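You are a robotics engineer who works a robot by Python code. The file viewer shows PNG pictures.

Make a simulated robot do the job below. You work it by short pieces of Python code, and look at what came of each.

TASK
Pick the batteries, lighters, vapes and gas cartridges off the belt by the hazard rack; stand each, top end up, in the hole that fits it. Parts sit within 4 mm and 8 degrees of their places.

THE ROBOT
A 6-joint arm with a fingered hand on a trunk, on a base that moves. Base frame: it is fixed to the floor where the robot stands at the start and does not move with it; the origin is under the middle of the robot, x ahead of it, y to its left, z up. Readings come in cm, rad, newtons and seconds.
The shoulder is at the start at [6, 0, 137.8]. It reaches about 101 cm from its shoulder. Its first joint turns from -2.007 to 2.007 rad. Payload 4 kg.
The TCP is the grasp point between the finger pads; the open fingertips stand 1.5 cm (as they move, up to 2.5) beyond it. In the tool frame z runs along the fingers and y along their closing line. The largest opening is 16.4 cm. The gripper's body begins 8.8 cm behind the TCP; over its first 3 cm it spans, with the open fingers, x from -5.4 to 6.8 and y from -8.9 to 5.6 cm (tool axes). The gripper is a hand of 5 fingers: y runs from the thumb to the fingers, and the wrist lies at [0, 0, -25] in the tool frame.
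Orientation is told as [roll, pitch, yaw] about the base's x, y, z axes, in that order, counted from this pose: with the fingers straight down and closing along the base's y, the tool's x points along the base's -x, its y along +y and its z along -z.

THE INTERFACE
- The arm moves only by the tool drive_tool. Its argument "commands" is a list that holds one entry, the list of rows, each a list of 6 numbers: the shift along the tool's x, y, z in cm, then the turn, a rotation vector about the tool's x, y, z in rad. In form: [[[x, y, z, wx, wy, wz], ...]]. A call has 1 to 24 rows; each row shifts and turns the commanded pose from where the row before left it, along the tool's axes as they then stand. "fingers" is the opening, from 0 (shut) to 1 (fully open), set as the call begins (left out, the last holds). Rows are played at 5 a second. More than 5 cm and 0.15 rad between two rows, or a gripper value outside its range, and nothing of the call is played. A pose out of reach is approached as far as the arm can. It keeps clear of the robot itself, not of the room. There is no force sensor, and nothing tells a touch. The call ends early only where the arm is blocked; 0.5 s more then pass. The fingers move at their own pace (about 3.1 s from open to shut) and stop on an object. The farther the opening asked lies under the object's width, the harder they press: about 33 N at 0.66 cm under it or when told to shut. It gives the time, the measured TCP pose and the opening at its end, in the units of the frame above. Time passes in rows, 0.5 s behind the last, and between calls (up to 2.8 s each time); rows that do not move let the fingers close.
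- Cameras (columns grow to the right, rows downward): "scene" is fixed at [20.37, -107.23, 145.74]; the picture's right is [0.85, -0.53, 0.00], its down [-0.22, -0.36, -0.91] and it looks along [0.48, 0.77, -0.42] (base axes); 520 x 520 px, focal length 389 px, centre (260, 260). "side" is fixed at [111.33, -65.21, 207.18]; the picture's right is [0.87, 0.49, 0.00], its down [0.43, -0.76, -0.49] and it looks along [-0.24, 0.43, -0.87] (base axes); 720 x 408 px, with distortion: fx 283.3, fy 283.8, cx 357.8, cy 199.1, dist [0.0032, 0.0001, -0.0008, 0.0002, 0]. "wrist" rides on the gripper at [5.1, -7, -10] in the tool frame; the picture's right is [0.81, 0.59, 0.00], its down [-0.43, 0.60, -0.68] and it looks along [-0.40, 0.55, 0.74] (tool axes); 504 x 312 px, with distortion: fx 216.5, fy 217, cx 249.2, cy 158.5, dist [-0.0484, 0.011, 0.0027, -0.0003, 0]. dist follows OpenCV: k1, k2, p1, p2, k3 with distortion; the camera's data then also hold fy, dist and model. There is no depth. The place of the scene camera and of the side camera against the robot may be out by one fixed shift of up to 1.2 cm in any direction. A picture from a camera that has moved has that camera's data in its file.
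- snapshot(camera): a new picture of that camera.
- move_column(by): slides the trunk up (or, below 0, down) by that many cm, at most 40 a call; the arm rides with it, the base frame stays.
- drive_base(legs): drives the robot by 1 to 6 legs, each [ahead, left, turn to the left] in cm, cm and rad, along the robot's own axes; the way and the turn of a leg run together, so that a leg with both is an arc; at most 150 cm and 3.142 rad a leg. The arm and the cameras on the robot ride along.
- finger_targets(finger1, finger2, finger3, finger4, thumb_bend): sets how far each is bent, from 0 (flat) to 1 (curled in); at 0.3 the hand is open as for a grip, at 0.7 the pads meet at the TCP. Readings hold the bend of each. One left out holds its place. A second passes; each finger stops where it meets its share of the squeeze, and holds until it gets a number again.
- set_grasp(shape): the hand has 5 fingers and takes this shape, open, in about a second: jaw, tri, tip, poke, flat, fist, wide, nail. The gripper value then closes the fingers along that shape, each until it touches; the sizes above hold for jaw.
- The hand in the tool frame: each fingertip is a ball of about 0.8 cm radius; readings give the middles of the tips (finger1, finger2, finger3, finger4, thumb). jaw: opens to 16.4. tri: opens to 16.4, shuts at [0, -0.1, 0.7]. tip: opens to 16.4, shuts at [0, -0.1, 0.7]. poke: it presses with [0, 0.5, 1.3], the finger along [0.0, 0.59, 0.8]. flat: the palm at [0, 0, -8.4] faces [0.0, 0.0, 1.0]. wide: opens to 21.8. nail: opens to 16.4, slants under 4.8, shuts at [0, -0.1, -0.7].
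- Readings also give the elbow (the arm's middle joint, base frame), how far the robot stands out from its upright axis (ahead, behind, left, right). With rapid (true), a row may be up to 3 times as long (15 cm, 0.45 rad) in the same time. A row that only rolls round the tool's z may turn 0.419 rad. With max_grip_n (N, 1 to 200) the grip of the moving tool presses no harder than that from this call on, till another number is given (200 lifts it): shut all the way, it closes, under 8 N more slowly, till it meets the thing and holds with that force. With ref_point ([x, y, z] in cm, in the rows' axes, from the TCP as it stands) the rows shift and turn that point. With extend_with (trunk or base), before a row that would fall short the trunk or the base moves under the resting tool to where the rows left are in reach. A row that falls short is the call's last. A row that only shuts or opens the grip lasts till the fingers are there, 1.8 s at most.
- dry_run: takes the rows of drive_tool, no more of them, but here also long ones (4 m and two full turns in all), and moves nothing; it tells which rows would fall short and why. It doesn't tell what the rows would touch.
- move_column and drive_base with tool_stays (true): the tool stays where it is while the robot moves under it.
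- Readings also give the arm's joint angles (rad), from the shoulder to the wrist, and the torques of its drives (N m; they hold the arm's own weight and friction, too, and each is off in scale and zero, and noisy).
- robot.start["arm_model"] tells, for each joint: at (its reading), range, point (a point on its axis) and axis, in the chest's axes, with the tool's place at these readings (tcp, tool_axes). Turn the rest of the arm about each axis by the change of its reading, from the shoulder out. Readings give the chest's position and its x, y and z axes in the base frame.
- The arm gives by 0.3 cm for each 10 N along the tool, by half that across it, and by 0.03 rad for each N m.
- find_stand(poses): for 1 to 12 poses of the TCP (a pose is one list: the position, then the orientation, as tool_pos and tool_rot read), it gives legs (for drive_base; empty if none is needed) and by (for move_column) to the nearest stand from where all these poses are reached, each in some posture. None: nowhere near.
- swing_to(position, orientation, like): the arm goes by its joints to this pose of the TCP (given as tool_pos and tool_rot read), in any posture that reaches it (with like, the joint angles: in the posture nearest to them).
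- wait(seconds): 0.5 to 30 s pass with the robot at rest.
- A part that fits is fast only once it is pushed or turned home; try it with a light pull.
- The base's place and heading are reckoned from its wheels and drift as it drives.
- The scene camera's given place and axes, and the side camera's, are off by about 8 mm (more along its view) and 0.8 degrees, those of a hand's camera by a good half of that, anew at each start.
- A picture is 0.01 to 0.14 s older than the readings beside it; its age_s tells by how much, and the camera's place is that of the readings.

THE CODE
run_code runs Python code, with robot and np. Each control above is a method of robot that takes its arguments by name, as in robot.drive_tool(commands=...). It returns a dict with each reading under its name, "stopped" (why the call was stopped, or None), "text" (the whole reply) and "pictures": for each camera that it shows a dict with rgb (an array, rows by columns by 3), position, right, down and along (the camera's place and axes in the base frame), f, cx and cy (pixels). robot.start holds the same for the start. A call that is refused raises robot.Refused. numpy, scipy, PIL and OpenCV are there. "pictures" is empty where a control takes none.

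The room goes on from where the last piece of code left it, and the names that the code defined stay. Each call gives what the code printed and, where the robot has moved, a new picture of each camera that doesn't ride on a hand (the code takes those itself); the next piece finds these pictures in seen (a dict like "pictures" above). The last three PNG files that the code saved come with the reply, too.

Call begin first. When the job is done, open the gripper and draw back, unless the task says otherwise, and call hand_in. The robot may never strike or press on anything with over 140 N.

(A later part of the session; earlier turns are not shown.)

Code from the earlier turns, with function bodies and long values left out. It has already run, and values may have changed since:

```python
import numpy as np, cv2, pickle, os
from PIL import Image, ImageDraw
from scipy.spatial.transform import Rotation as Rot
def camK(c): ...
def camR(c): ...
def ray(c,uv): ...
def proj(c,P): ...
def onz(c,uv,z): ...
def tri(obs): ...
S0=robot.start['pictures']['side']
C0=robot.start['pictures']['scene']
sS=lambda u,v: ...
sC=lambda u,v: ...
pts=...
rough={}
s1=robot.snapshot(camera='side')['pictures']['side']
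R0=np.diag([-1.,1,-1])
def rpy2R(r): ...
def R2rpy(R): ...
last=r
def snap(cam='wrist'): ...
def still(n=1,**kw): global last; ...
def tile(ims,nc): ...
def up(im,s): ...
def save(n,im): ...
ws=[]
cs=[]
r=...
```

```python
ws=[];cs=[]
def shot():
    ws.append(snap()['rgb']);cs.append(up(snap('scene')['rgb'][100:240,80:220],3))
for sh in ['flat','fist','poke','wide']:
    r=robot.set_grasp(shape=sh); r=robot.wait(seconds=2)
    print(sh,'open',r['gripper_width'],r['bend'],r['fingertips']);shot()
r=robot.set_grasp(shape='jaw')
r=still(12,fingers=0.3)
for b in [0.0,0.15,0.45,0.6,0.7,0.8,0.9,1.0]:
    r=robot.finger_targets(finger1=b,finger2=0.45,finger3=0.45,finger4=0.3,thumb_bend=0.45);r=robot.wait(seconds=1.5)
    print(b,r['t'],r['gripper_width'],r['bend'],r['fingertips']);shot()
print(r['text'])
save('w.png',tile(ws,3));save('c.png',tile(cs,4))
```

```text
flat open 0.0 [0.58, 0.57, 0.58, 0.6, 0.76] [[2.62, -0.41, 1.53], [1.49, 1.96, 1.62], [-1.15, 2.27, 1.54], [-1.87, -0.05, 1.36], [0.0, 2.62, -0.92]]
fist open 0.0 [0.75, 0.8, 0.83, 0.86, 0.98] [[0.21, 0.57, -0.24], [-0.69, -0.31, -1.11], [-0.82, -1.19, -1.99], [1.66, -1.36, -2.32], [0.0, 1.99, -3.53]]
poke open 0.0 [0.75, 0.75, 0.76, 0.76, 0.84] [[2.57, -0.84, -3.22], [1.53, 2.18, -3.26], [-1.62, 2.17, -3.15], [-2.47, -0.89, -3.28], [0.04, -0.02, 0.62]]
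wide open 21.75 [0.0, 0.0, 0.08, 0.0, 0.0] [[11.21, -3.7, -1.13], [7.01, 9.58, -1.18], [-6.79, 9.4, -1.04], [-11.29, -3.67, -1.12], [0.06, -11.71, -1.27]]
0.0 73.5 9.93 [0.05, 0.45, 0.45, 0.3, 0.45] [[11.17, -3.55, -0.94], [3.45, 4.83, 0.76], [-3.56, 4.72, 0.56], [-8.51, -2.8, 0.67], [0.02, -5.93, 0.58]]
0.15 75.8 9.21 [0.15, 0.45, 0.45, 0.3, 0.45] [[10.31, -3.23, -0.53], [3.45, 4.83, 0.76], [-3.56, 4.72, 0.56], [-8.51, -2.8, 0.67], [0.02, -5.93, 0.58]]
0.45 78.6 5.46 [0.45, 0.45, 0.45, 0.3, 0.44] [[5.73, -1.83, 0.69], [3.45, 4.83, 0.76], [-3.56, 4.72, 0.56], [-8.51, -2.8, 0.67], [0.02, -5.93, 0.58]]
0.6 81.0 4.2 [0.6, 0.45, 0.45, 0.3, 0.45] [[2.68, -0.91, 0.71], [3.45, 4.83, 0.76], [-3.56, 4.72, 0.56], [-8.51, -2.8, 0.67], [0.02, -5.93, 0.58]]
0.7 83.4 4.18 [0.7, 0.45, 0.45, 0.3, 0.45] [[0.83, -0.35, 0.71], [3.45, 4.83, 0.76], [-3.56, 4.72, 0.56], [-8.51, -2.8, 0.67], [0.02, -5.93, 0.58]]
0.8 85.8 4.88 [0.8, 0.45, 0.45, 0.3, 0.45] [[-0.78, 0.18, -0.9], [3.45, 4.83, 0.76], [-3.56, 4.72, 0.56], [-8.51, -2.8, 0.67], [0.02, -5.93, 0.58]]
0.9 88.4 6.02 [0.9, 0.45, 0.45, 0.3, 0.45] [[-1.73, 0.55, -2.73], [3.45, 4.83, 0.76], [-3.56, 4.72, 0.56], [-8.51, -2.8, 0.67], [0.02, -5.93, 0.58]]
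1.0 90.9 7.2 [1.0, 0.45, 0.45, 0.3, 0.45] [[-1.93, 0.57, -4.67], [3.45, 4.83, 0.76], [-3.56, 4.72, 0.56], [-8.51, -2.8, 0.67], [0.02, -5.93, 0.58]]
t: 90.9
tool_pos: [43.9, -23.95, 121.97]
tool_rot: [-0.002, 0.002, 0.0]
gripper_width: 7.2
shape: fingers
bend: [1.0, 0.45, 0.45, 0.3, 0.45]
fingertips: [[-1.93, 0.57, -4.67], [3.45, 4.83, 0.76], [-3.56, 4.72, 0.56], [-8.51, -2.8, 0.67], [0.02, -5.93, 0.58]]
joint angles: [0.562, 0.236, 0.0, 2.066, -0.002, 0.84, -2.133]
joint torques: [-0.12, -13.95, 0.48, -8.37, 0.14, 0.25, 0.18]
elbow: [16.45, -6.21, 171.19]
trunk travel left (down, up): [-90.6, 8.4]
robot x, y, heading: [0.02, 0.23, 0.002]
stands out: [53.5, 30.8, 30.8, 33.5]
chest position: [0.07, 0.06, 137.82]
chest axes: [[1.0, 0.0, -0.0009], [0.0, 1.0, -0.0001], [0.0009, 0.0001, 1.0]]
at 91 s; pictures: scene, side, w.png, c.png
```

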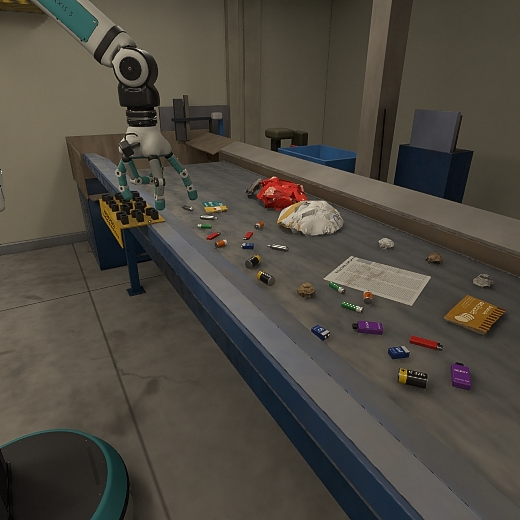

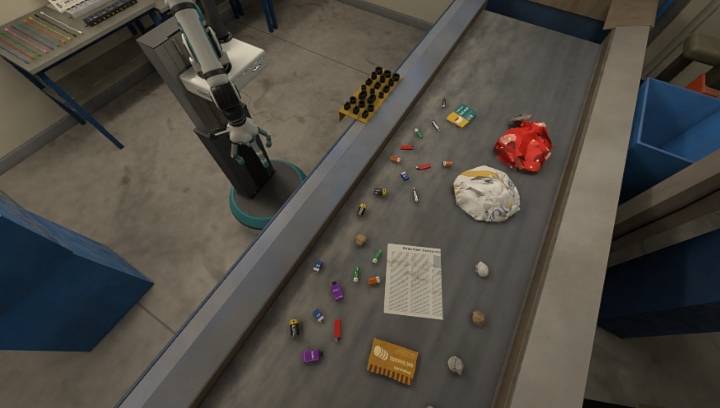

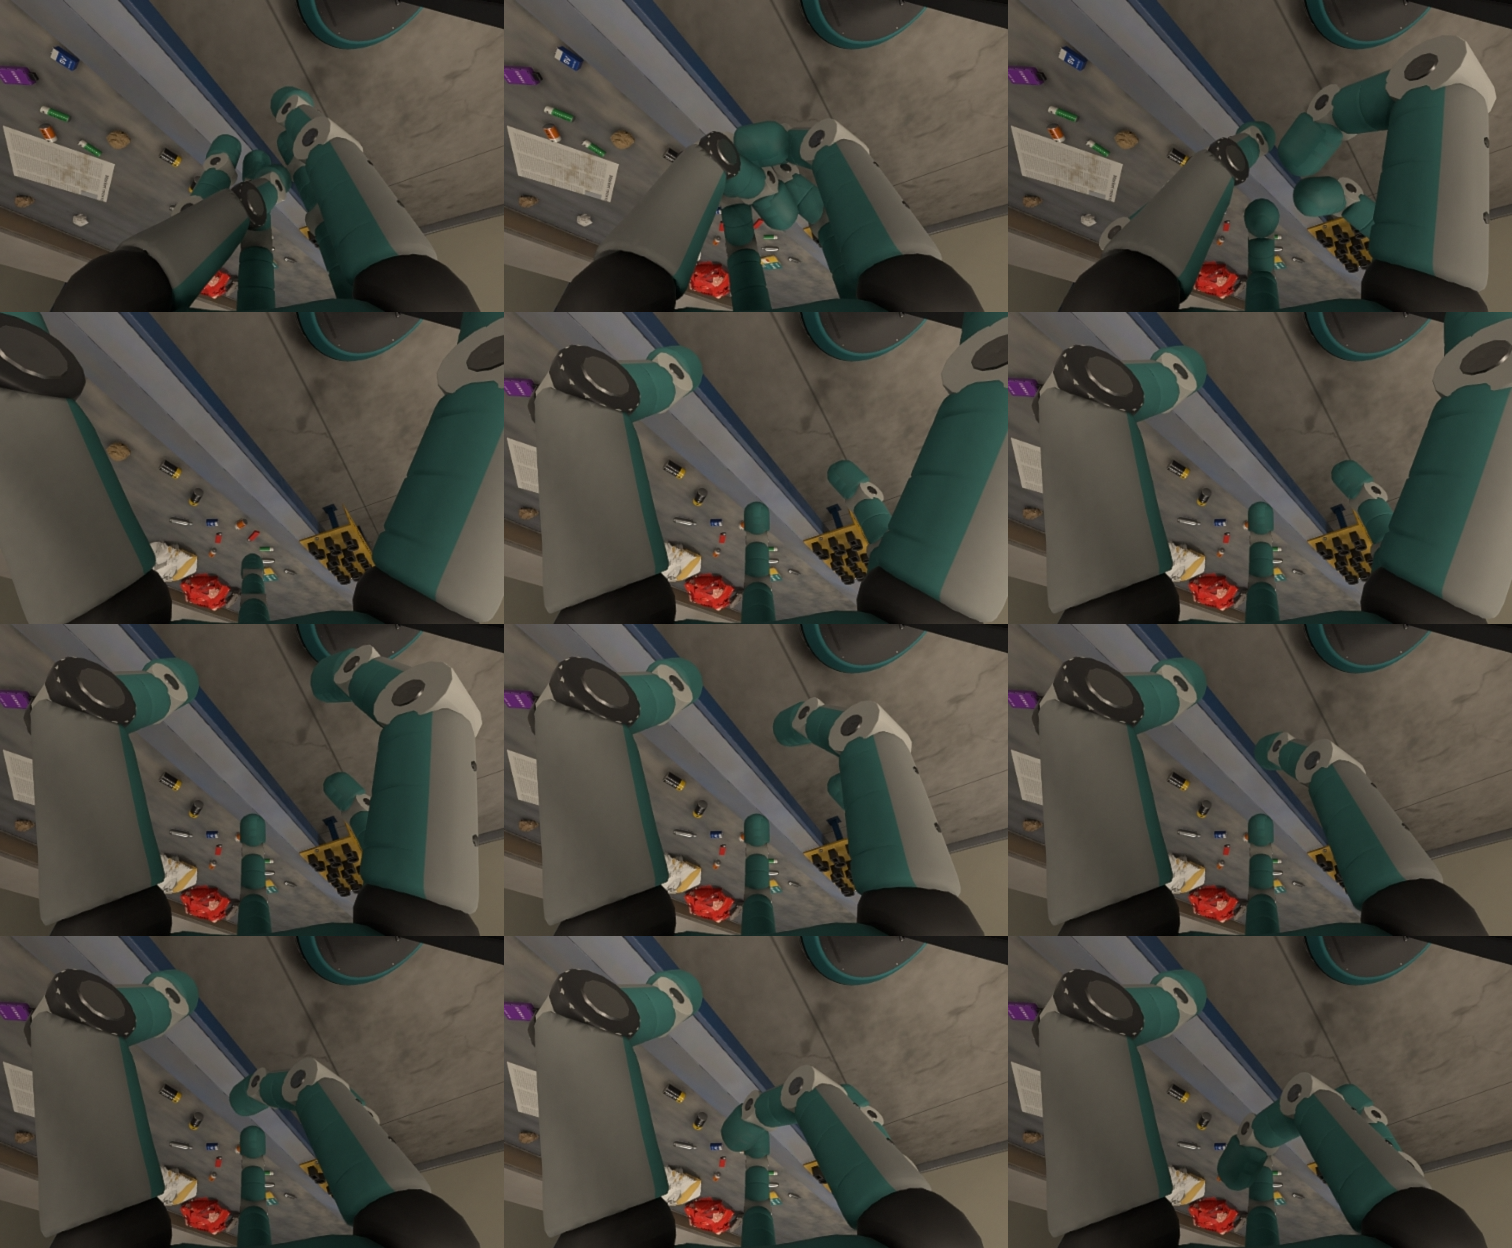

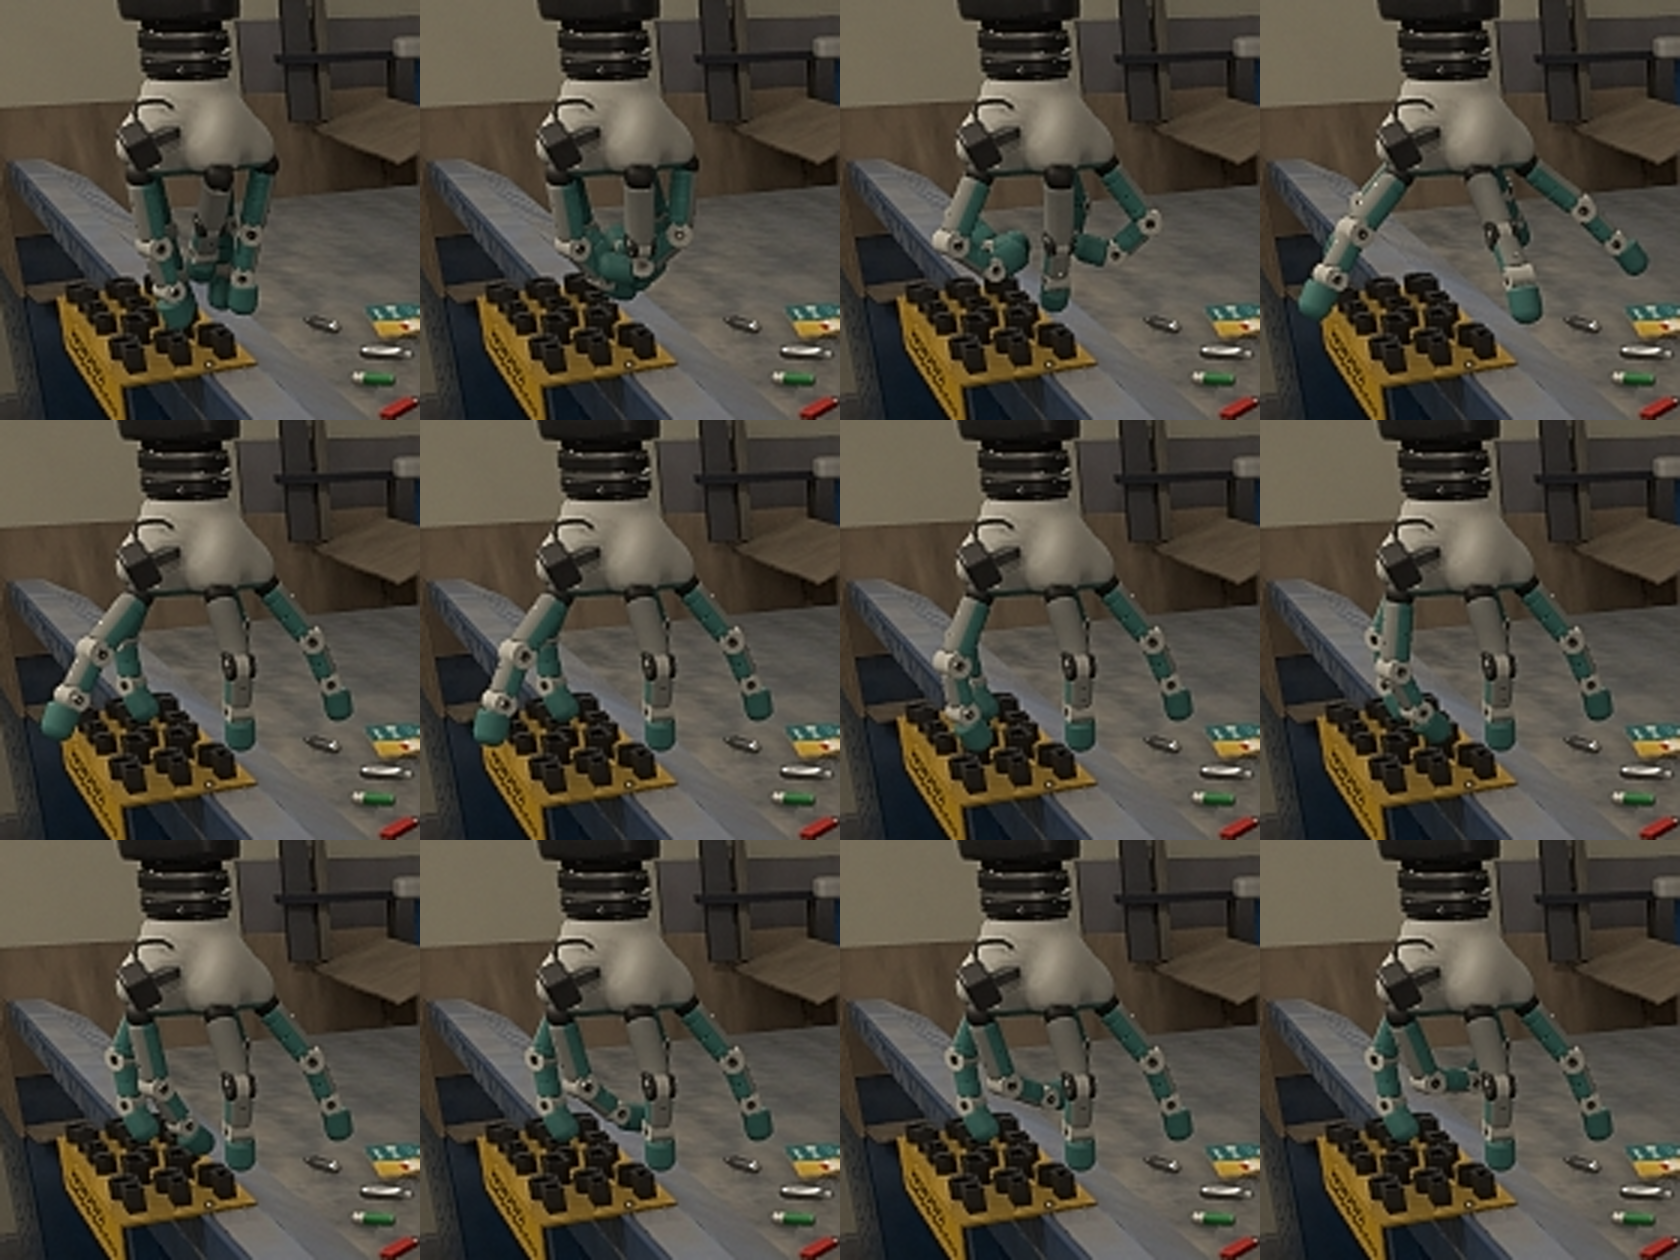

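```python
AM=robot.start['arm_model']
def FKc(q):
    # chest frame pose; returns tcp,R,elbow,wrist
    T=np.eye(4);out={}
    for i in range(7):
        ax=np.array(AM['axis'][i],float);p=np.array(AM['point'][i],float)
        if i==3: out['elbow']=(T@np.r_[p,1])[:3]
        if i==5: out['wrist']=(T@np.r_[p,1])[:3]
        if np.linalg.norm(ax)<.5: continue
        Rm=Rot.from_rotvec(ax/np.linalg.norm(ax)*(q[i]-AM['at'][i])).as_matrix()
        Ti=np.eye(4);Ti[:3,:3]=Rm;Ti[:3,3]=p-Rm@p;T=T@Ti
    return (T@np.r_[AM['tcp'],1])[:3],T[:3,:3]@np.array(AM['tool_axes']).T,out['elbow'],out['wrist']
print(FKc([0,0,0,0,0,0,0]))
print(FKc([0,0,0,np.pi/2,0,0,0]))
print(FKc([0,0,0,0,0,0.5,0]))
print(FKc([0,0,0,0,0.5,0,0]))
print(FKc([0,0,0,0,0,0,0.5]))
print(FKc(r['joint angles']), r['chest position'], r['tool_pos'])
save('s.png',up(seen['side']['rgb'][0:260,120:440],4))
save('c.png',up(seen['scene']['rgb'][140:520,0:300],3))
```

```text
(array([  5.778,  -0.018, 100.732]), array([[-0.   , -1.   , -0.001],
       [ 1.   , -0.   , -0.   ],
       [ 0.   , -0.001,  1.   ]]), array([ 9.737, -0.011, 35.316]), array([ 5.8  , -0.011, 75.732]))
(array([75.152, -0.018, 39.274]), array([[ 0.   , -0.001,  1.   ],
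       [ 1.   , -0.   , -0.   ],
       [ 0.   ,  1.   ,  0.001]]), array([ 9.737, -0.011, 35.316]), array([50.152, -0.012, 39.253]))
(array([17.767, -0.018, 97.682]), array([[-0.   , -0.878,  0.479],
       [ 1.   , -0.   , -0.   ],
       [ 0.   ,  0.479,  0.878]]), array([ 9.737, -0.011, 35.316]), array([ 5.8  , -0.011, 75.732]))
(array([  5.784,  -0.017, 100.732]), array([[-0.479, -0.878, -0.001],
       [ 0.878, -0.479, -0.   ],
       [-0.   , -0.001,  1.   ]]), array([ 9.737, -0.011, 35.316]), array([ 5.802, -0.012, 75.732]))
(array([  5.781,  -0.018, 100.732]), array([[-0.479, -0.878, -0.001],
       [ 0.878, -0.479, -0.   ],
       [-0.   , -0.001,  1.   ]]), array([ 9.737, -0.011, 35.316]), array([ 5.8  , -0.011, 75.732]))
(array([ 43.705, -23.869, -15.632]), array([[-1.   , -0.001, -0.   ],
       [-0.001,  1.   , -0.001],
       [ 0.   , -0.001, -1.   ]]), array([16.028, -6.426, 33.432]), array([ 43.712, -23.845,   9.368])) [0.07, 0.06, 137.82] [43.9, -23.95, 121.97]
at 91 s; pictures: s.png, c.png
```

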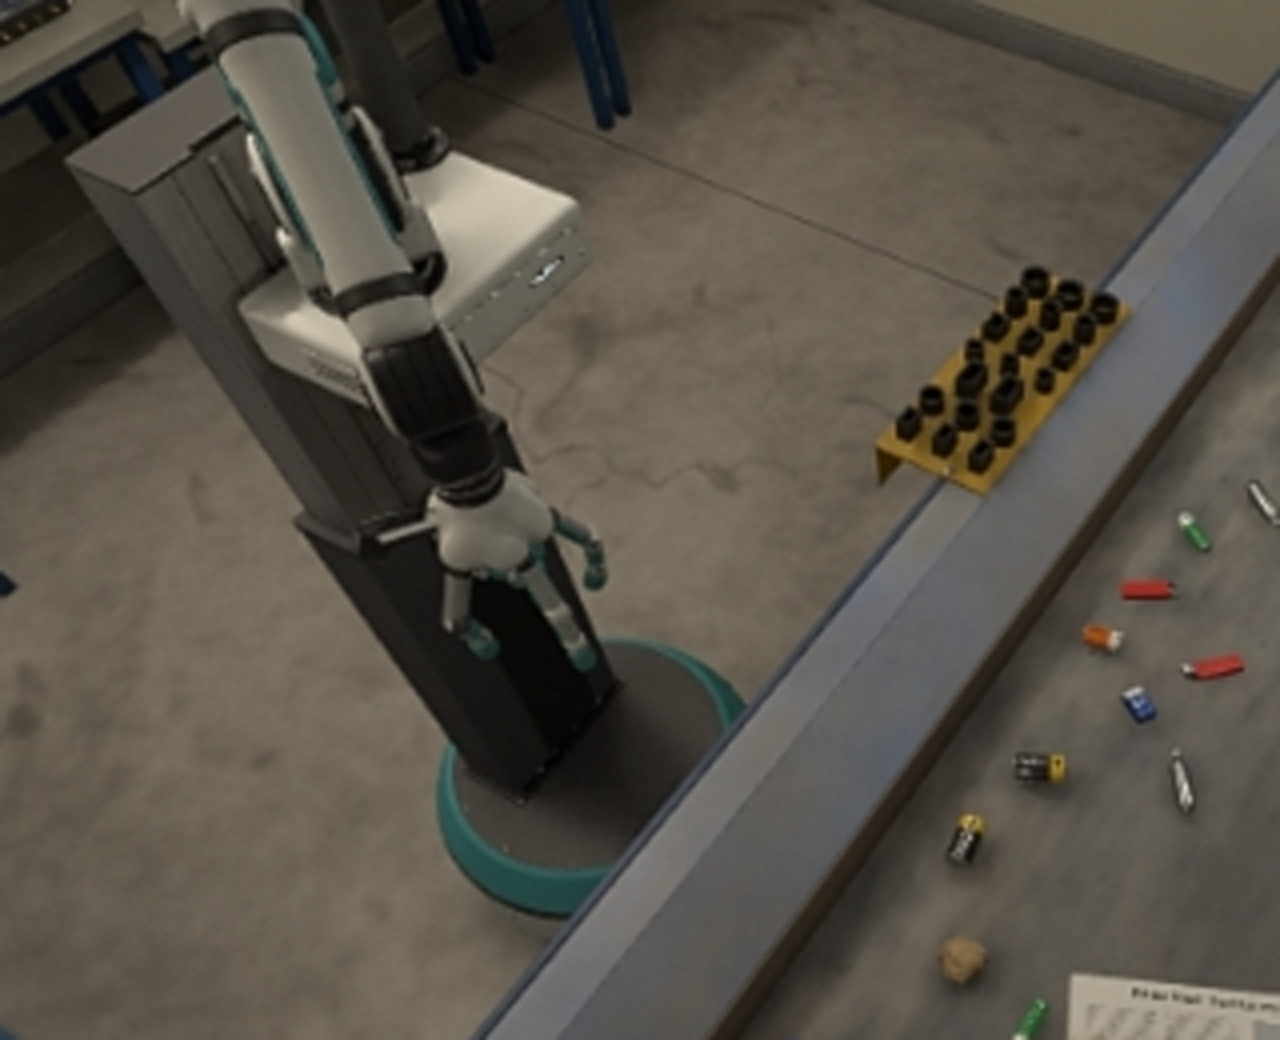

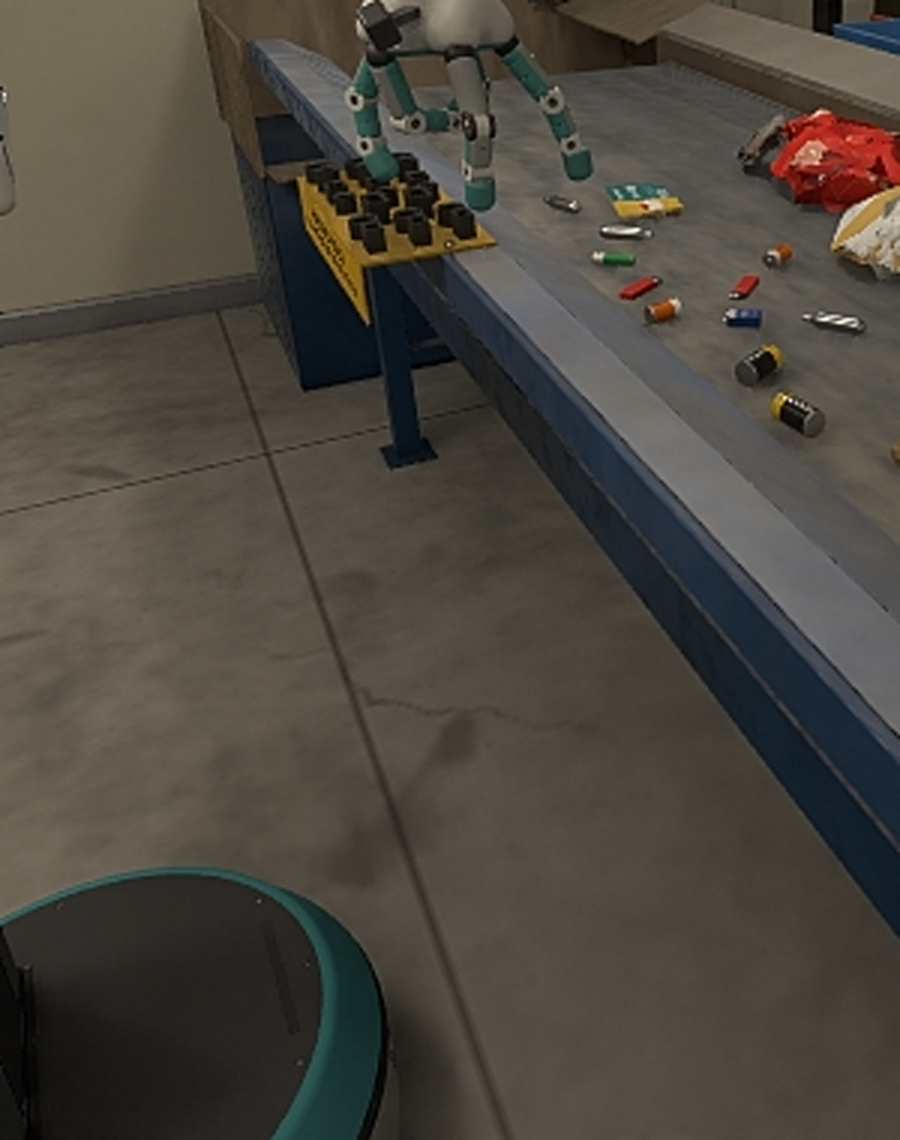

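```python
lib = r'''
Rz=lambda a:Rot.from_euler('z',a).as_matrix()
Ry=lambda a:Rot.from_euler('y',a).as_matrix()
Rx=lambda a:Rot.from_euler('x',a).as_matrix()
RV=lambda v:Rot.from_rotvec(np.array(v,float)).as_matrix()
unit=lambda v:np.array(v,float)/np.linalg.norm(v)
rad=np.radians;deg=np.degrees
LIM=np.array(AM['range'])
E_=np.array([3.87,35.28]);F_=np.array([-3.94,40.41]);L1=np.linalg.norm(E_);L2=np.linalg.norm(F_)
a1=np.arctan2(*E_);a2=np.arctan2(*F_)
def wrap(a): return (a+np.pi)%(2*np.pi)-np.pi
def FK(q,ch):
    # ch=(x,y,z,heading)
    Rb=Rz(ch[3]);R1=Rb@Rz(-q[0]);s=np.array(ch[:3])+Rb@np.array([5.87,0,0.04])
    e=s+R1@Ry(q[1])@np.array([E_[0],0,E_[1]])
    R3=R1@Ry(q[1]+q[3]);w=e+R3@np.array([F_[0],0,F_[1]])
    R=R3@Rz(q[4])@Ry(q[5])@Rz(q[6]+np.pi/2)
    return w+25*R[:,2],R,e,w
def IK(p,R,ch):
    Rb=Rz(ch[3]);w=Rb.T@(np.array(p)-25*R[:,2]-np.array(ch[:3]))-np.array([5.87,0,0.04])
    q1=-np.arctan2(w[1],w[0]);h=np.hypot(w[0],w[1]);D=np.hypot(h,w[2])
    c=(D*D-L1*L1-L2*L2)/(2*L1*L2)
    if abs(c)>1: return []
    g=np.arccos(c);q4=g+a1-a2
    q2=np.arctan2(h,w[2])-np.arctan2(L2*np.sin(g),L1+L2*np.cos(g))-a1
    M=(Rb@Rz(-q1)@Ry(q2+q4)).T@R@Rz(-np.pi/2)
    q6=np.arccos(np.clip(M[2,2],-1,1));q5=np.arctan2(M[1,2],M[0,2]);q7=np.arctan2(M[2,1],-M[2,0])
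    return [np.array([q1,q2,0,q4,q5,q6,q7]),np.array([q1,q2,0,q4,wrap(q5+np.pi),-q6,wrap(q7+np.pi)])]
JI=[0,1,3,4,5,6]
def margin(q): return min((q-LIM[:,0])[JI].min(),(LIM[:,1]-q)[JI].min())
class St: pass
st=St()
def upd(r):
    global last
    last=r
    st.p=np.array(r['tool_pos'],float);st.R=rpy2R(r['tool_rot']);st.q=np.array(r['joint angles'],float)
    ax=np.array(r['chest axes']);st.ch=np.r_[r['chest position'],np.arctan2(ax[0][1],ax[0][0])]
    st.tips=np.array(r['fingertips'],float);st.bend=r['bend'];st.base=np.array(r['robot x, y, heading'])
    if r.get('stopped'): print('STOPPED:',r['stopped'])
    return r
def interp(p0,R0_,p1,R1,ds=3.0,da=0.10):
    rv=Rot.from_matrix(R0_.T@R1).as_rotvec()
    n=max(1,int(np.ceil(max(np.linalg.norm(p1-p0)/ds,np.linalg.norm(rv)/da)-1e-9)))
    return [(p0+(p1-p0)*k/n,R0_@RV(rv*k/n)) for k in range(1,n+1)]
def follow(path,q=None,ch=None):
    q=st.q.copy() if q is None else q;ch=st.ch if ch is None else ch;qs=[];m=9;jump=0
    for p,R in path:
        s=IK(p,R,ch)
        if not s: return None,-9,9
        for a in s:
            a[4]=q[4]+wrap(a[4]-q[4]);a[6]=q[6]+wrap(a[6]-q[6])
        qn=min(s,key=lambda a:np.abs(a-q).sum());jump=max(jump,np.abs(qn-q).max());q=qn;qs.append(q);m=min(m,margin(q))
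    return qs,m,jump
def rows_of(path,p,R):
    rows=[]
    for p1,R1 in path:
        rows.append([float(x) for x in np.r_[R.T@(p1-p),Rot.from_matrix(R.T@R1).as_rotvec()]]);p,R=p1,R1
    return rows
def play(path,**kw):
    # path is in the base frame, from the present pose
    for i in range(0,len(path),24):
        seg=path[i:i+24]
        r=upd(robot.drive_tool(commands=[rows_of(seg,st.p,st.R)],**kw))
        if r.get('stopped'): raise RuntimeError('stopped: '+r['text'])
    return r
def perr(p,R): return np.array(p)-st.p,Rot.from_matrix(R@st.R.T).as_rotvec()
def goto(p,R=None,ds=3.0,da=0.10,check=True,**kw):
    p=np.array(p,float);R=st.R if R is None else R
    path=interp(st.p,st.R,p,R,ds,da)
    if check:
        qs,m,j=follow(path)
        if m<0.0 or j>0.6: raise RuntimeError('path infeasible m=%.2f jump=%.2f'%(m,j))
    play(path,**kw)
    return perr(p,R)
'''
exec(lib)
upd(robot.set_grasp(shape='wide'))
print(st.q,IK(st.p,st.R,st.ch),FK(st.q,st.ch)[0],st.p)
p0=st.p.copy()
for i in range(6):
    upd(robot.drive_tool(commands=[[[0]*6]]));print(st.p,last['tool_rot'],st.q,st.ch)
for i in range(6):
    s=(-1)**i
    upd(robot.drive_tool(commands=[[[0,s*3,0,0,0,0]]]));print(st.p,last['tool_rot'],st.q,st.ch)
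```

```text
[ 0.562  0.236  0.     2.066 -0.002  0.84  -2.133] [array([ 0.563,  0.245,  0.   ,  2.061, -0.004,  0.837, -2.131]), array([ 0.563,  0.245,  0.   ,  2.061,  3.138, -0.837,  1.011])] [ 43.756 -23.798 122.206] [ 43.89 -23.95 121.98]
[ 43.9  -23.95 121.97] [-0.002, 0.002, 0.0] [ 0.562  0.236  0.     2.066 -0.002  0.84  -2.133] [  0.07   0.06 137.82   0.  ]
[ 43.9  -23.95 121.97] [-0.002, 0.002, 0.0] [ 0.562  0.236  0.     2.066 -0.002  0.84  -2.133] [  0.07   0.06 137.82   0.  ]
[ 43.9  -23.95 121.97] [-0.002, 0.002, 0.0] [ 0.562  0.236  0.     2.066 -0.002  0.84  -2.133] [  0.07   0.06 137.82   0.  ]
[ 43.9  -23.95 121.97] [-0.002, 0.002, 0.0] [ 0.562  0.236  0.     2.066 -0.002  0.84  -2.133] [  0.07   0.06 137.82   0.  ]
[ 43.9  -23.95 121.97] [-0.002, 0.002, 0.0] [ 0.562  0.236  0.     2.066 -0.002  0.84  -2.133] [  0.07   0.06 137.82   0.  ]
[ 43.9  -23.95 121.97] [-0.002, 0.002, 0.0] [ 0.562  0.236  0.     2.066 -0.002  0.84  -2.133] [  0.07   0.06 137.82   0.  ]
[ 43.97 -20.75 122.12] [-0.003, 0.002, 0.0] [ 0.501  0.195  0.     2.119 -0.002  0.827 -2.07 ] [  0.07   0.05 137.82  -0.  ]
[ 43.63 -23.93 122.15] [-0.002, 0.002, 0.0] [ 0.565  0.232  0.     2.073 -0.002  0.838 -2.135] [  0.07   0.06 137.82   0.  ]
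[ 43.87 -21.04 122.06] [-0.002, 0.002, 0.0] [ 0.508  0.201  0.     2.114 -0.002  0.827 -2.079] [  0.06   0.07 137.82   0.  ]
[ 44.09 -23.92 121.99] [0.0, 0.002, 0.0] [ 0.564  0.241  0.     2.063  0.     0.84  -2.135] [  0.07   0.05 137.82   0.  ]
[ 44.1  -20.85 122.07] [-0.003, 0.002, 0.0] [ 0.503  0.202  0.     2.11  -0.002  0.829 -2.072] [  0.06   0.05 137.82  -0.  ]
[ 44.27 -23.89 121.96] [0.003, 0.001, 0.001] [ 0.562  0.244  0.     2.058  0.002  0.841 -2.133] [  0.23  -0.06 137.87   0.  ]
at 100 s; pictures: scene, side
```

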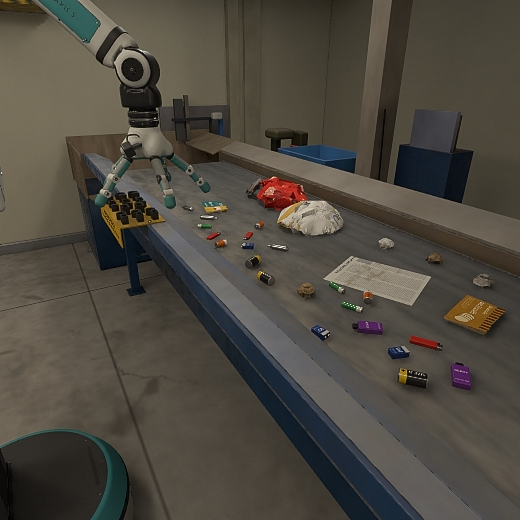

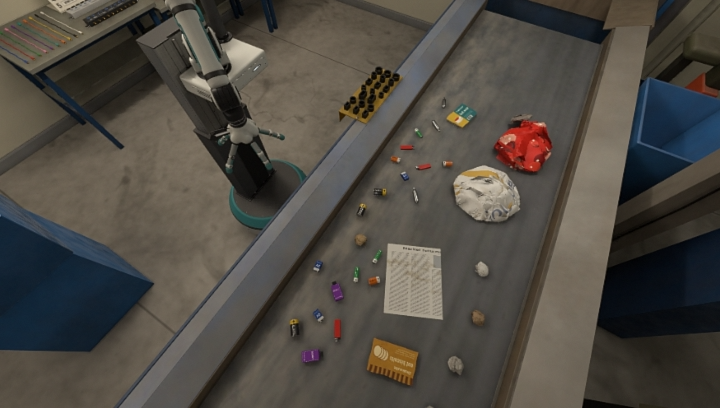

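```python
lib2 = r'''
w_=snap()
CAM_R0=st.R.T@camR(w_);CAM_p0=st.R.T@(w_['position']-st.p)
u_,s_,vt_=np.linalg.svd(CAM_R0);CAM_R0=u_@vt_
CAM_R=CAM_R0.copy();CAM_p=CAM_p0.copy()
WI={k:w_[k] for k in ['f','fy','cx','cy','dist']}
def mkcam(p,R):
    Rc=R@CAM_R;c=dict(WI);c.update(position=p+R@CAM_p,right=Rc[:,0],down=Rc[:,1],along=Rc[:,2]);return c
def lookpose(target,dist,az,elev,row=100,col=249):
    # camera sits at target - dist*dir ; dir has azimuth az, and goes down by elev (rad); the target shows at (col,row)
    d=np.array([np.cos(az)*np.cos(elev),np.sin(az)*np.cos(elev),-np.sin(elev)])
    rt=np.array([-np.sin(az),np.cos(az),0]);dn=np.cross(d,rt)
    Rc=np.c_[rt,dn,d]@Rx(np.arctan((row-158.5)/217))@Ry(-np.arctan((col-249.2)/216.5))
    R=Rc@CAM_R.T;return np.array(target)-dist*d-R@CAM_p,R
VIEWS=[]
def view(tag=''):
    c=snap();v=dict(rgb=c['rgb'],p=st.p.copy(),R=st.R.copy(),q=st.q.copy(),ch=st.ch.copy(),tips=st.tips.copy(),bend=st.bend,tag=tag,raw={k:c[k] for k in c if k!='rgb'},i=len(VIEWS))
    VIEWS.append(v);return v
def vcam(v): return mkcam(v['p'],v['R'])
def lowest(p,R,tips=None):
    tips=st.tips if tips is None else tips
    return min((p+tips@R.T)[:,2].min()-0.9,(p+R@CAM_p)[2]-3)
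'''
exec(lib2)
print(CAM_p,CAM_R)
p,R=lookpose([54.5,45,101.5],26,rad(60),rad(80))
print(p,R2rpy(R),R[:,2],lowest(p,R),proj(mkcam(p,R),[54.5,45,101.5]),IK(p,R,st.ch))
qs,m,j=follow(interp(st.p,st.R,p,R));print(m,j)
```

```text
[ 5.097 -7.115 -9.886] [[ 0.809 -0.433 -0.398]
 [ 0.588  0.595  0.547]
 [-0.    -0.677  0.736]]
[ 54.865  45.781 115.044] [-0.249  0.178  0.083] [-0.151 -0.26  -0.954] 111.68444411137821 [248.996 100.33 ] [array([-0.783,  1.207,  0.   ,  0.658, -0.078,  1.572, -0.881]), array([-0.783,  1.207,  0.   ,  0.658,  3.064, -1.572,  2.26 ])]
-0.1582480423068926 0.24470197741737232
at 100 s; pictures: none, as the robot has not moved
```

```python
t0=last['t']
r=upd(robot.drive_base(legs=[[20,15,0]]));print(r['text'],r['t']-t0)
p,R=lookpose([54.5,45,101.5],26,rad(60),rad(80))
print(IK(p,R,st.ch))
qs,m,j=follow(interp(st.p,st.R,p,R));print(m,j)
```

```text
t: 101.6
tool_pos: [64.28, -8.7, 122.04]
tool_rot: [0.001, 0.001, 0.001]
gripper_width: 21.77
shape: wide
bend: [0.0, 0.01, 0.0, 0.01, 0.0]
fingertips: [[11.28, -3.68, -1.08], [6.94, 9.62, -1.15], [-6.92, 9.63, -1.16], [-11.15, -3.6, -1.06], [-0.02, -11.72, -1.34]]
joint angles: [0.562, 0.239, 0.0, 2.063, 0.0, 0.84, -2.133]
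joint torques: [-0.91, -13.56, 0.56, -8.58, 0.05, 0.4, 0.24]
elbow: [36.57, 8.69, 171.42]
trunk travel left (down, up): [-90.6, 8.4]
robot x, y, heading: [20.17, 15.15, 0.002]
stands out: [56.4, 33.8, 30.9, 36.7]
chest position: [20.39, 14.98, 137.8]
chest axes: [[1.0, 0.0029, 0.0], [-0.0029, 1.0, 0.0005], [0.0, -0.0005, 1.0]] 2.0
[array([-0.853,  0.494,  0.   ,  1.94 , -0.067,  1.008, -0.776]), array([-0.853,  0.494,  0.   ,  1.94 ,  3.075, -1.008,  2.365])]
0.20323847599226763 0.09338386945000332
at 102 s; pictures: scene, side
```

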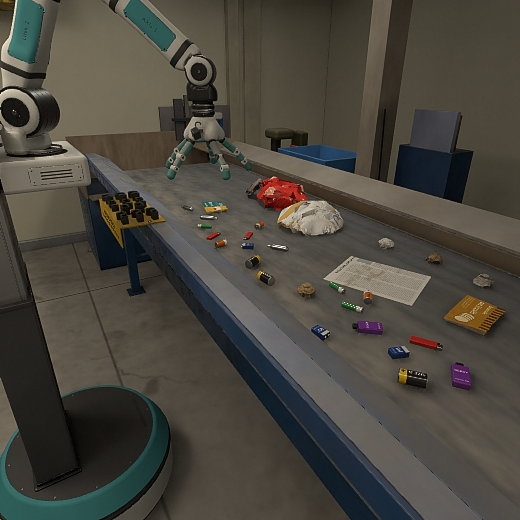

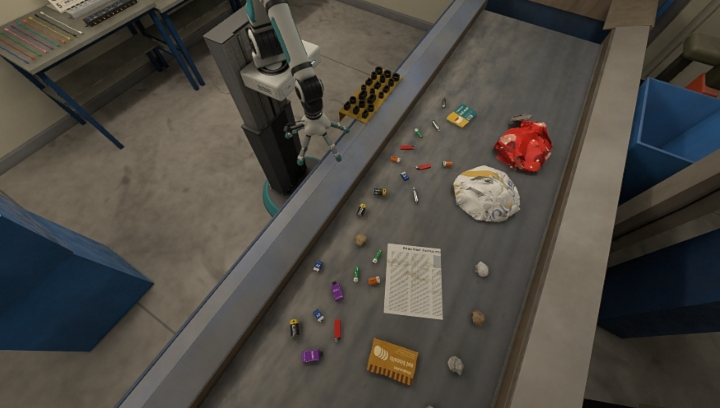

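```python
ims=[]
for y in [38,50,62]:
    p,R=lookpose([54.5,y,101.5],22,rad(70),rad(82))
    print(lowest(p,R));assert lowest(p,R)>105
    if y==38: goto(p+[0,0,5],R)
    print(goto(p,R));v=view('rack');ims.append(v['rgb'])
for i,im in enumerate(ims): save(f'w{i}.png',up(im,3))
```

```text
107.27977329646897
(array([ 0.106,  0.009, -0.015]), array([-0.   , -0.005,  0.002]))
107.27977329646897
(array([0.206, 0.059, 0.415]), array([-0.004, -0.002, -0.005]))
107.27977329646897
(array([0.076, 0.309, 0.025]), array([ 0.002, -0.001, -0.004]))
at 110 s; pictures: scene, side, w0.png, w1.png, w2.png
```

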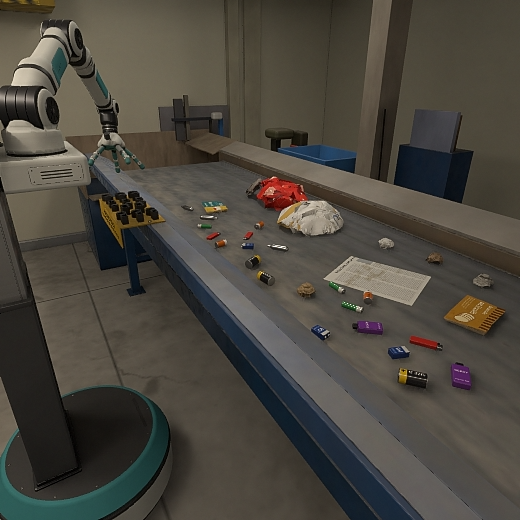

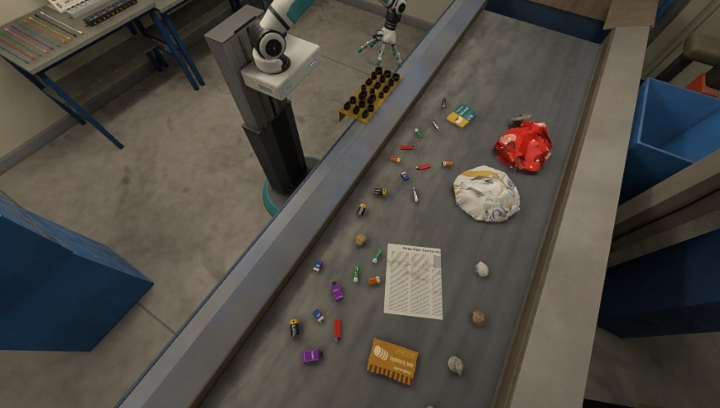

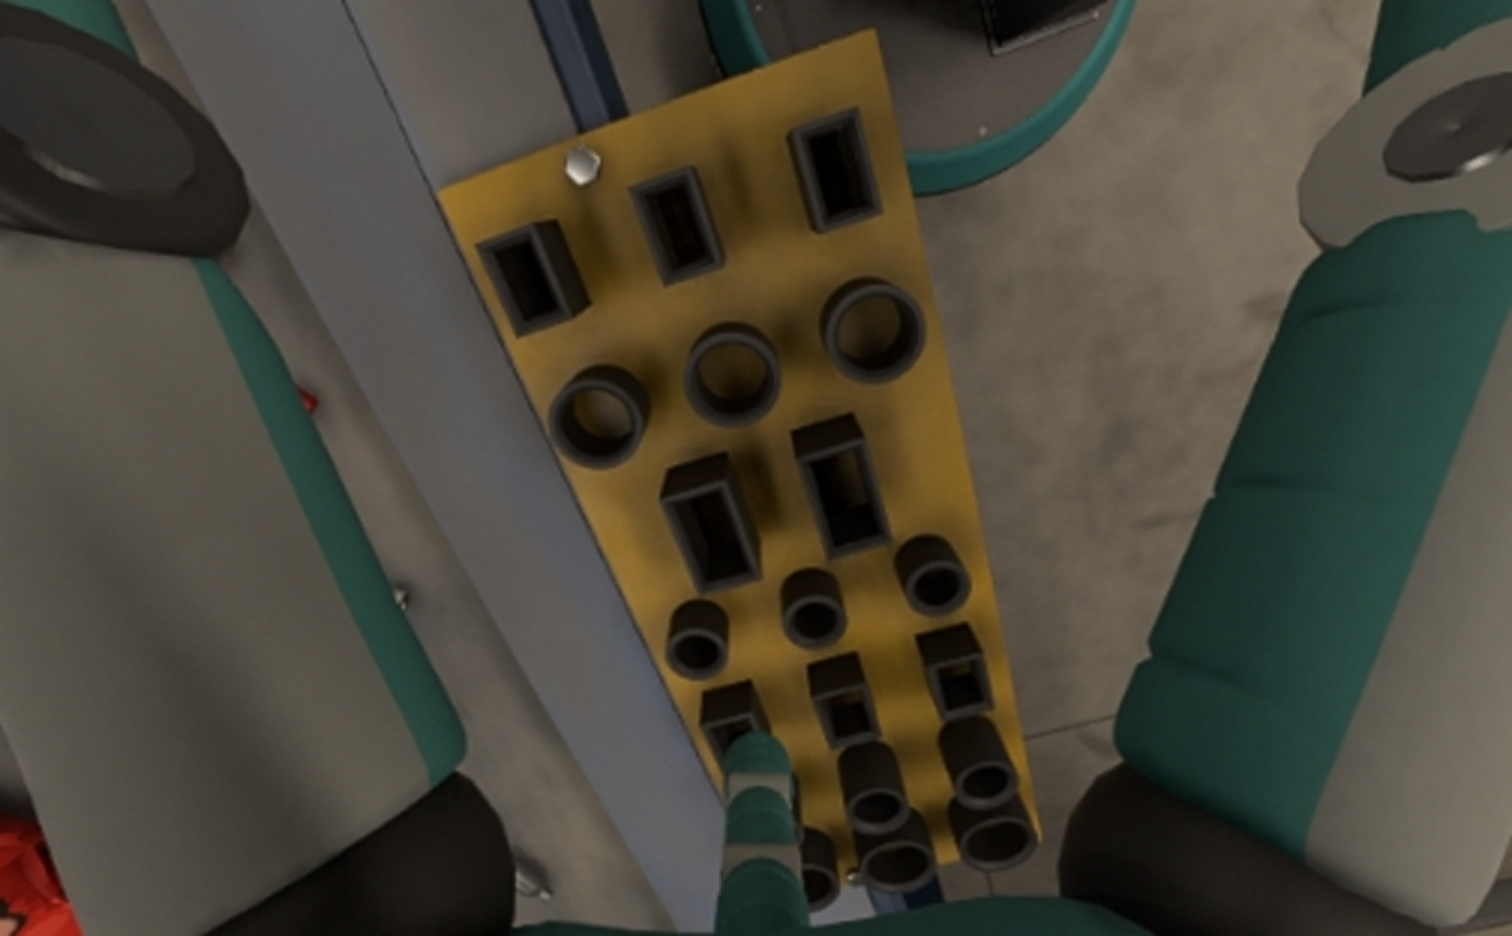

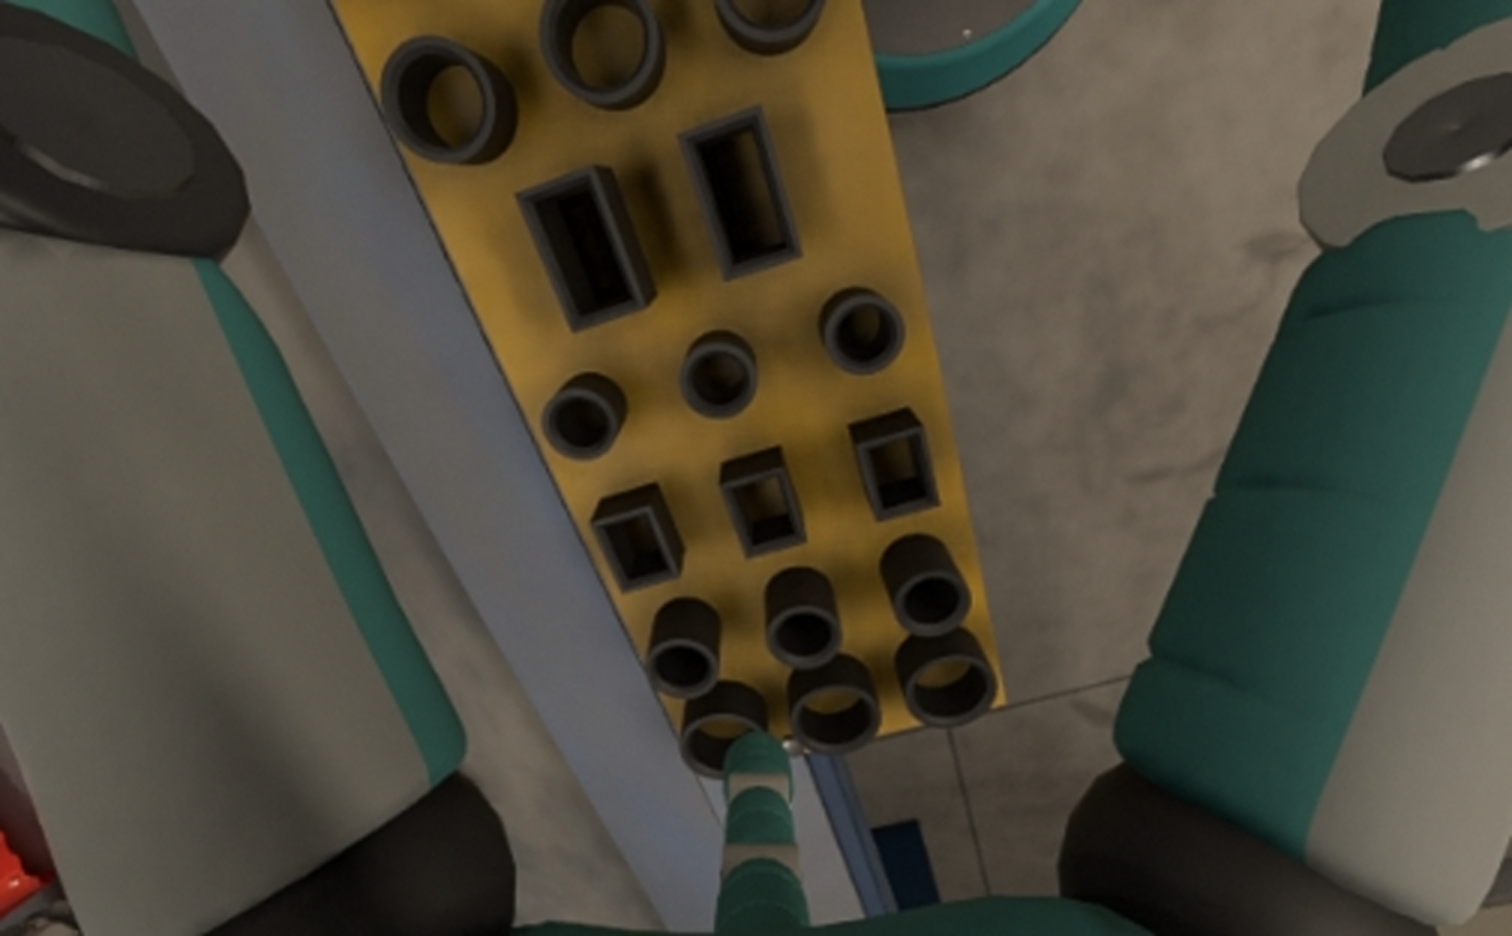

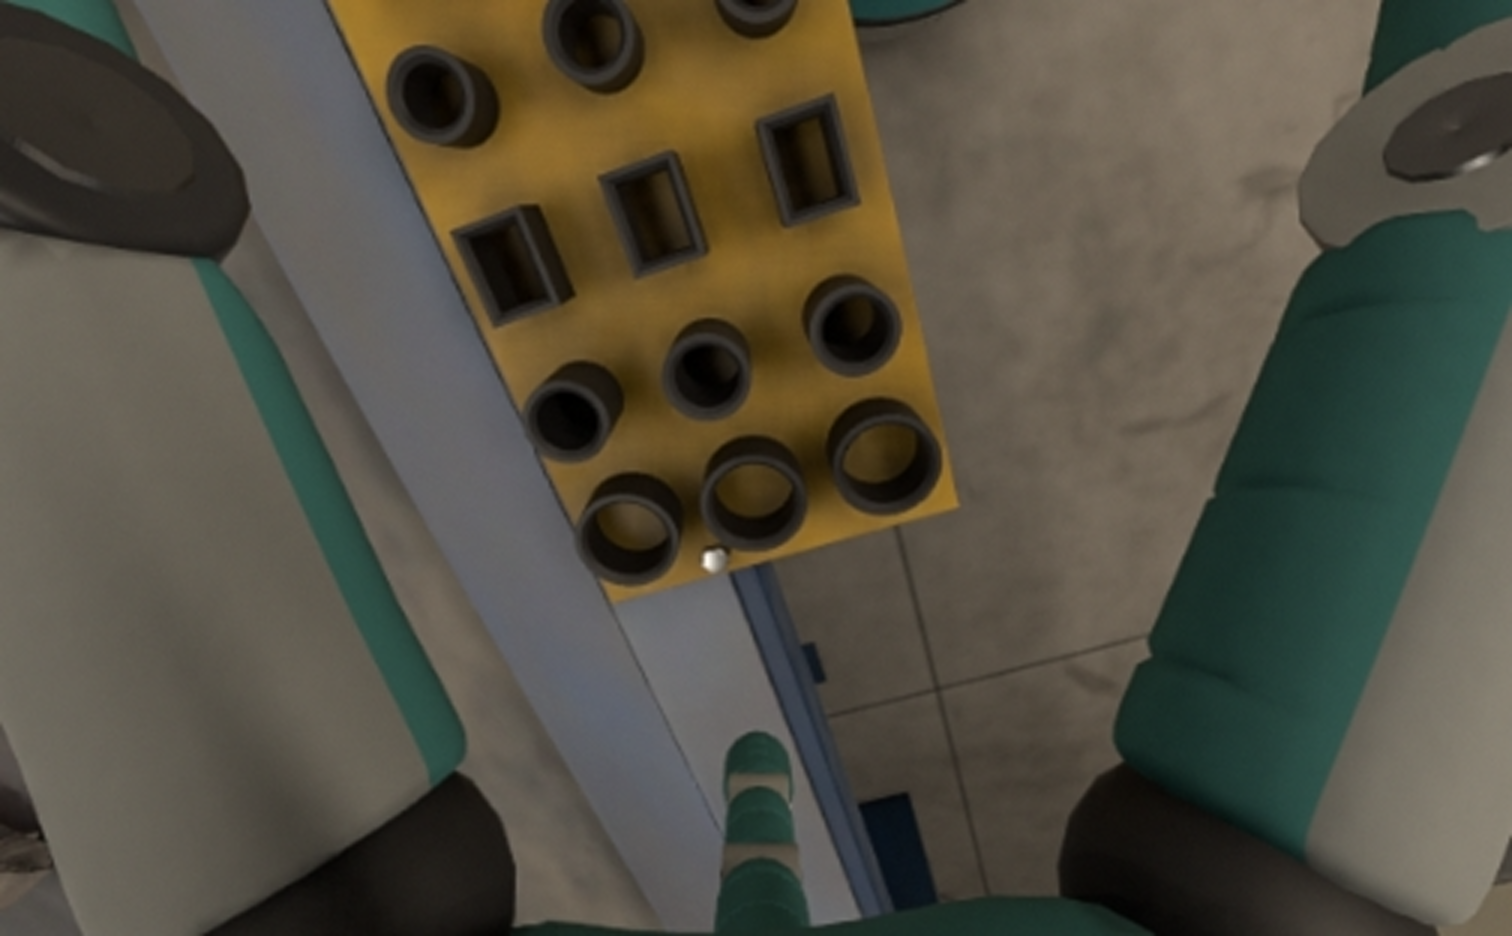

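```python
s3=lambda u,v:((u+.5)/3-.5,(v+.5)/3-.5)
c0,c1,c2=[vcam(v) for v in VIEWS[:3]]
for n,o in {'r1A':[(c0,(597,422)),(c1,(438,101))],'r2A':[(c0,(661,500)),(c1,(516,194))],'r2B':[(c0,(890,541)),(c1,(802,257))],
 'r3A':[(c0,(696,651)),(c1,(581,423)),(c2,(429,95))],'r3B':[(c0,(813,619)),(c1,(719,380)),(c2,(588,32))],'r3C':[(c0,(936,586)),(c1,(863,336))],
 'r4A':[(c1,(596,524)),(c2,(452,232))],'r4C':[(c1,(940,504)),(c2,(859,203))],'r5A':[(c1,(683,668)),(c2,(566,422))],'r5C':[(c1,(932,604)),(c2,(853,331))],'r6C':[(c1,(948,692)),(c2,(886,466))],
 'pc':[(c0,(1042,837)),(c1,(1006,703)),(c2,(960,506))]}.items():
    P,e=tri([(c,s3(*uv)) for c,uv in o]);print(n,P,np.round(e,2))
plan=[]
for az in [100,130,160,190,40,10,-20,-50]:
    for y,el,d in [(56,70,24),(42,88,23)]:
        p,R=lookpose([54.5,y,101.5],d,rad(az),rad(el),row=125)
        s=IK(p,R,st.ch)
        print(az,y,el,round(lowest(p,R),1),[round(margin(a),2) for a in s],s[0] if s else None)
```

```text
r1A [61.701 40.64  98.871] [0.38 0.46]
r2A [60.309 44.24  99.898] [0.05 0.06]
r2B [52.153 49.374 99.591] [0.47 0.57]
r3A [61.992 52.133 99.26 ] [0.85 1.79 1.57]
r3B [56.41  52.344 99.239] [0.99 1.89 1.24]
r3C [50.783 52.947 98.538] [0.17 0.2 ]
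r4A [63.034 56.189 99.979] [1.05 1.23]
r4C [49.837 60.06  99.77 ] [0.2  0.23]
r5A [ 62.194  63.586 100.465] [0.46 0.53]
r5C [ 51.31   63.953 100.565] [0.33 0.38]
r6C [51.545 69.711 99.55 ] [0.22 0.25]
pc [48.602 74.233 96.521] [0.72 1.14 0.5 ]
100 56 70 109.8 [np.float64(0.52), np.float64(-0.08)] [-1.014  0.593  0.     1.844 -0.204  0.897 -1.214]
100 42 88 105.3 [np.float64(0.37), np.float64(0.14)] [-1.009  0.602  0.     1.973 -0.421  1.04  -1.06 ]
130 56 70 109.8 [np.float64(0.63), np.float64(0.04)] [-1.036  0.559  0.     1.904 -0.323  0.787 -1.618]
130 42 88 105.3 [np.float64(0.39), np.float64(0.39)] [-1.107  0.497  0.     2.175 -0.7    0.848 -1.217]
160 56 70 109.8 [np.float64(0.59), np.float64(0.12)] [-1.039  0.52   0.     1.974 -0.402  0.644 -2.058]
160 42 88 105.3 [np.float64(0.16), np.float64(0.16)] [-1.139  0.379  0.     2.403 -1.11   0.627 -1.273]
190 56 70 109.8 [np.float64(0.41), np.float64(0.11)] [-1.019  0.485  0.     2.035 -0.389  0.492 -2.591]
190 42 88 105.3 [np.float64(-0.04), np.float64(-0.04)] [-1.046  0.274  0.     2.605 -1.825  0.431 -1.128]
40 56 70 109.8 [np.float64(0.46), np.float64(-0.21)] [-0.943  0.614  0.     1.808  0.072  0.956 -0.431]
40 42 88 105.3 [np.float64(0.21), np.float64(-0.25)] [-0.738  0.695  0.     1.794  0.025  1.208 -0.602]
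10 56 70 109.8 [np.float64(0.52), np.float64(-0.1)] [-0.909  0.595  0.     1.841  0.208  0.896 -0.038]
10 42 88 105.3 [np.float64(0.27), np.float64(-0.04)] [-0.597  0.662  0.     1.857  0.242  1.148 -0.362]
-20 56 70 109.8 [np.float64(0.63), np.float64(0.05)] [-0.886  0.561  0.     1.901  0.325  0.786  0.366]
-20 42 88 105.3 [np.float64(0.41), np.float64(0.02)] [-0.473  0.583  0.     2.01   0.478  1.003 -0.158]
-50 56 70 109.8 [np.float64(0.59), np.float64(0.12)] [-0.883  0.522  0.     1.971  0.402  0.642  0.806]
-50 42 88 105.3 [np.float64(0.35), np.float64(-0.12)] [-0.385  0.473  0.     2.22   0.775  0.8   -0.018]
at 110 s; pictures: none, as the robot has not moved
```

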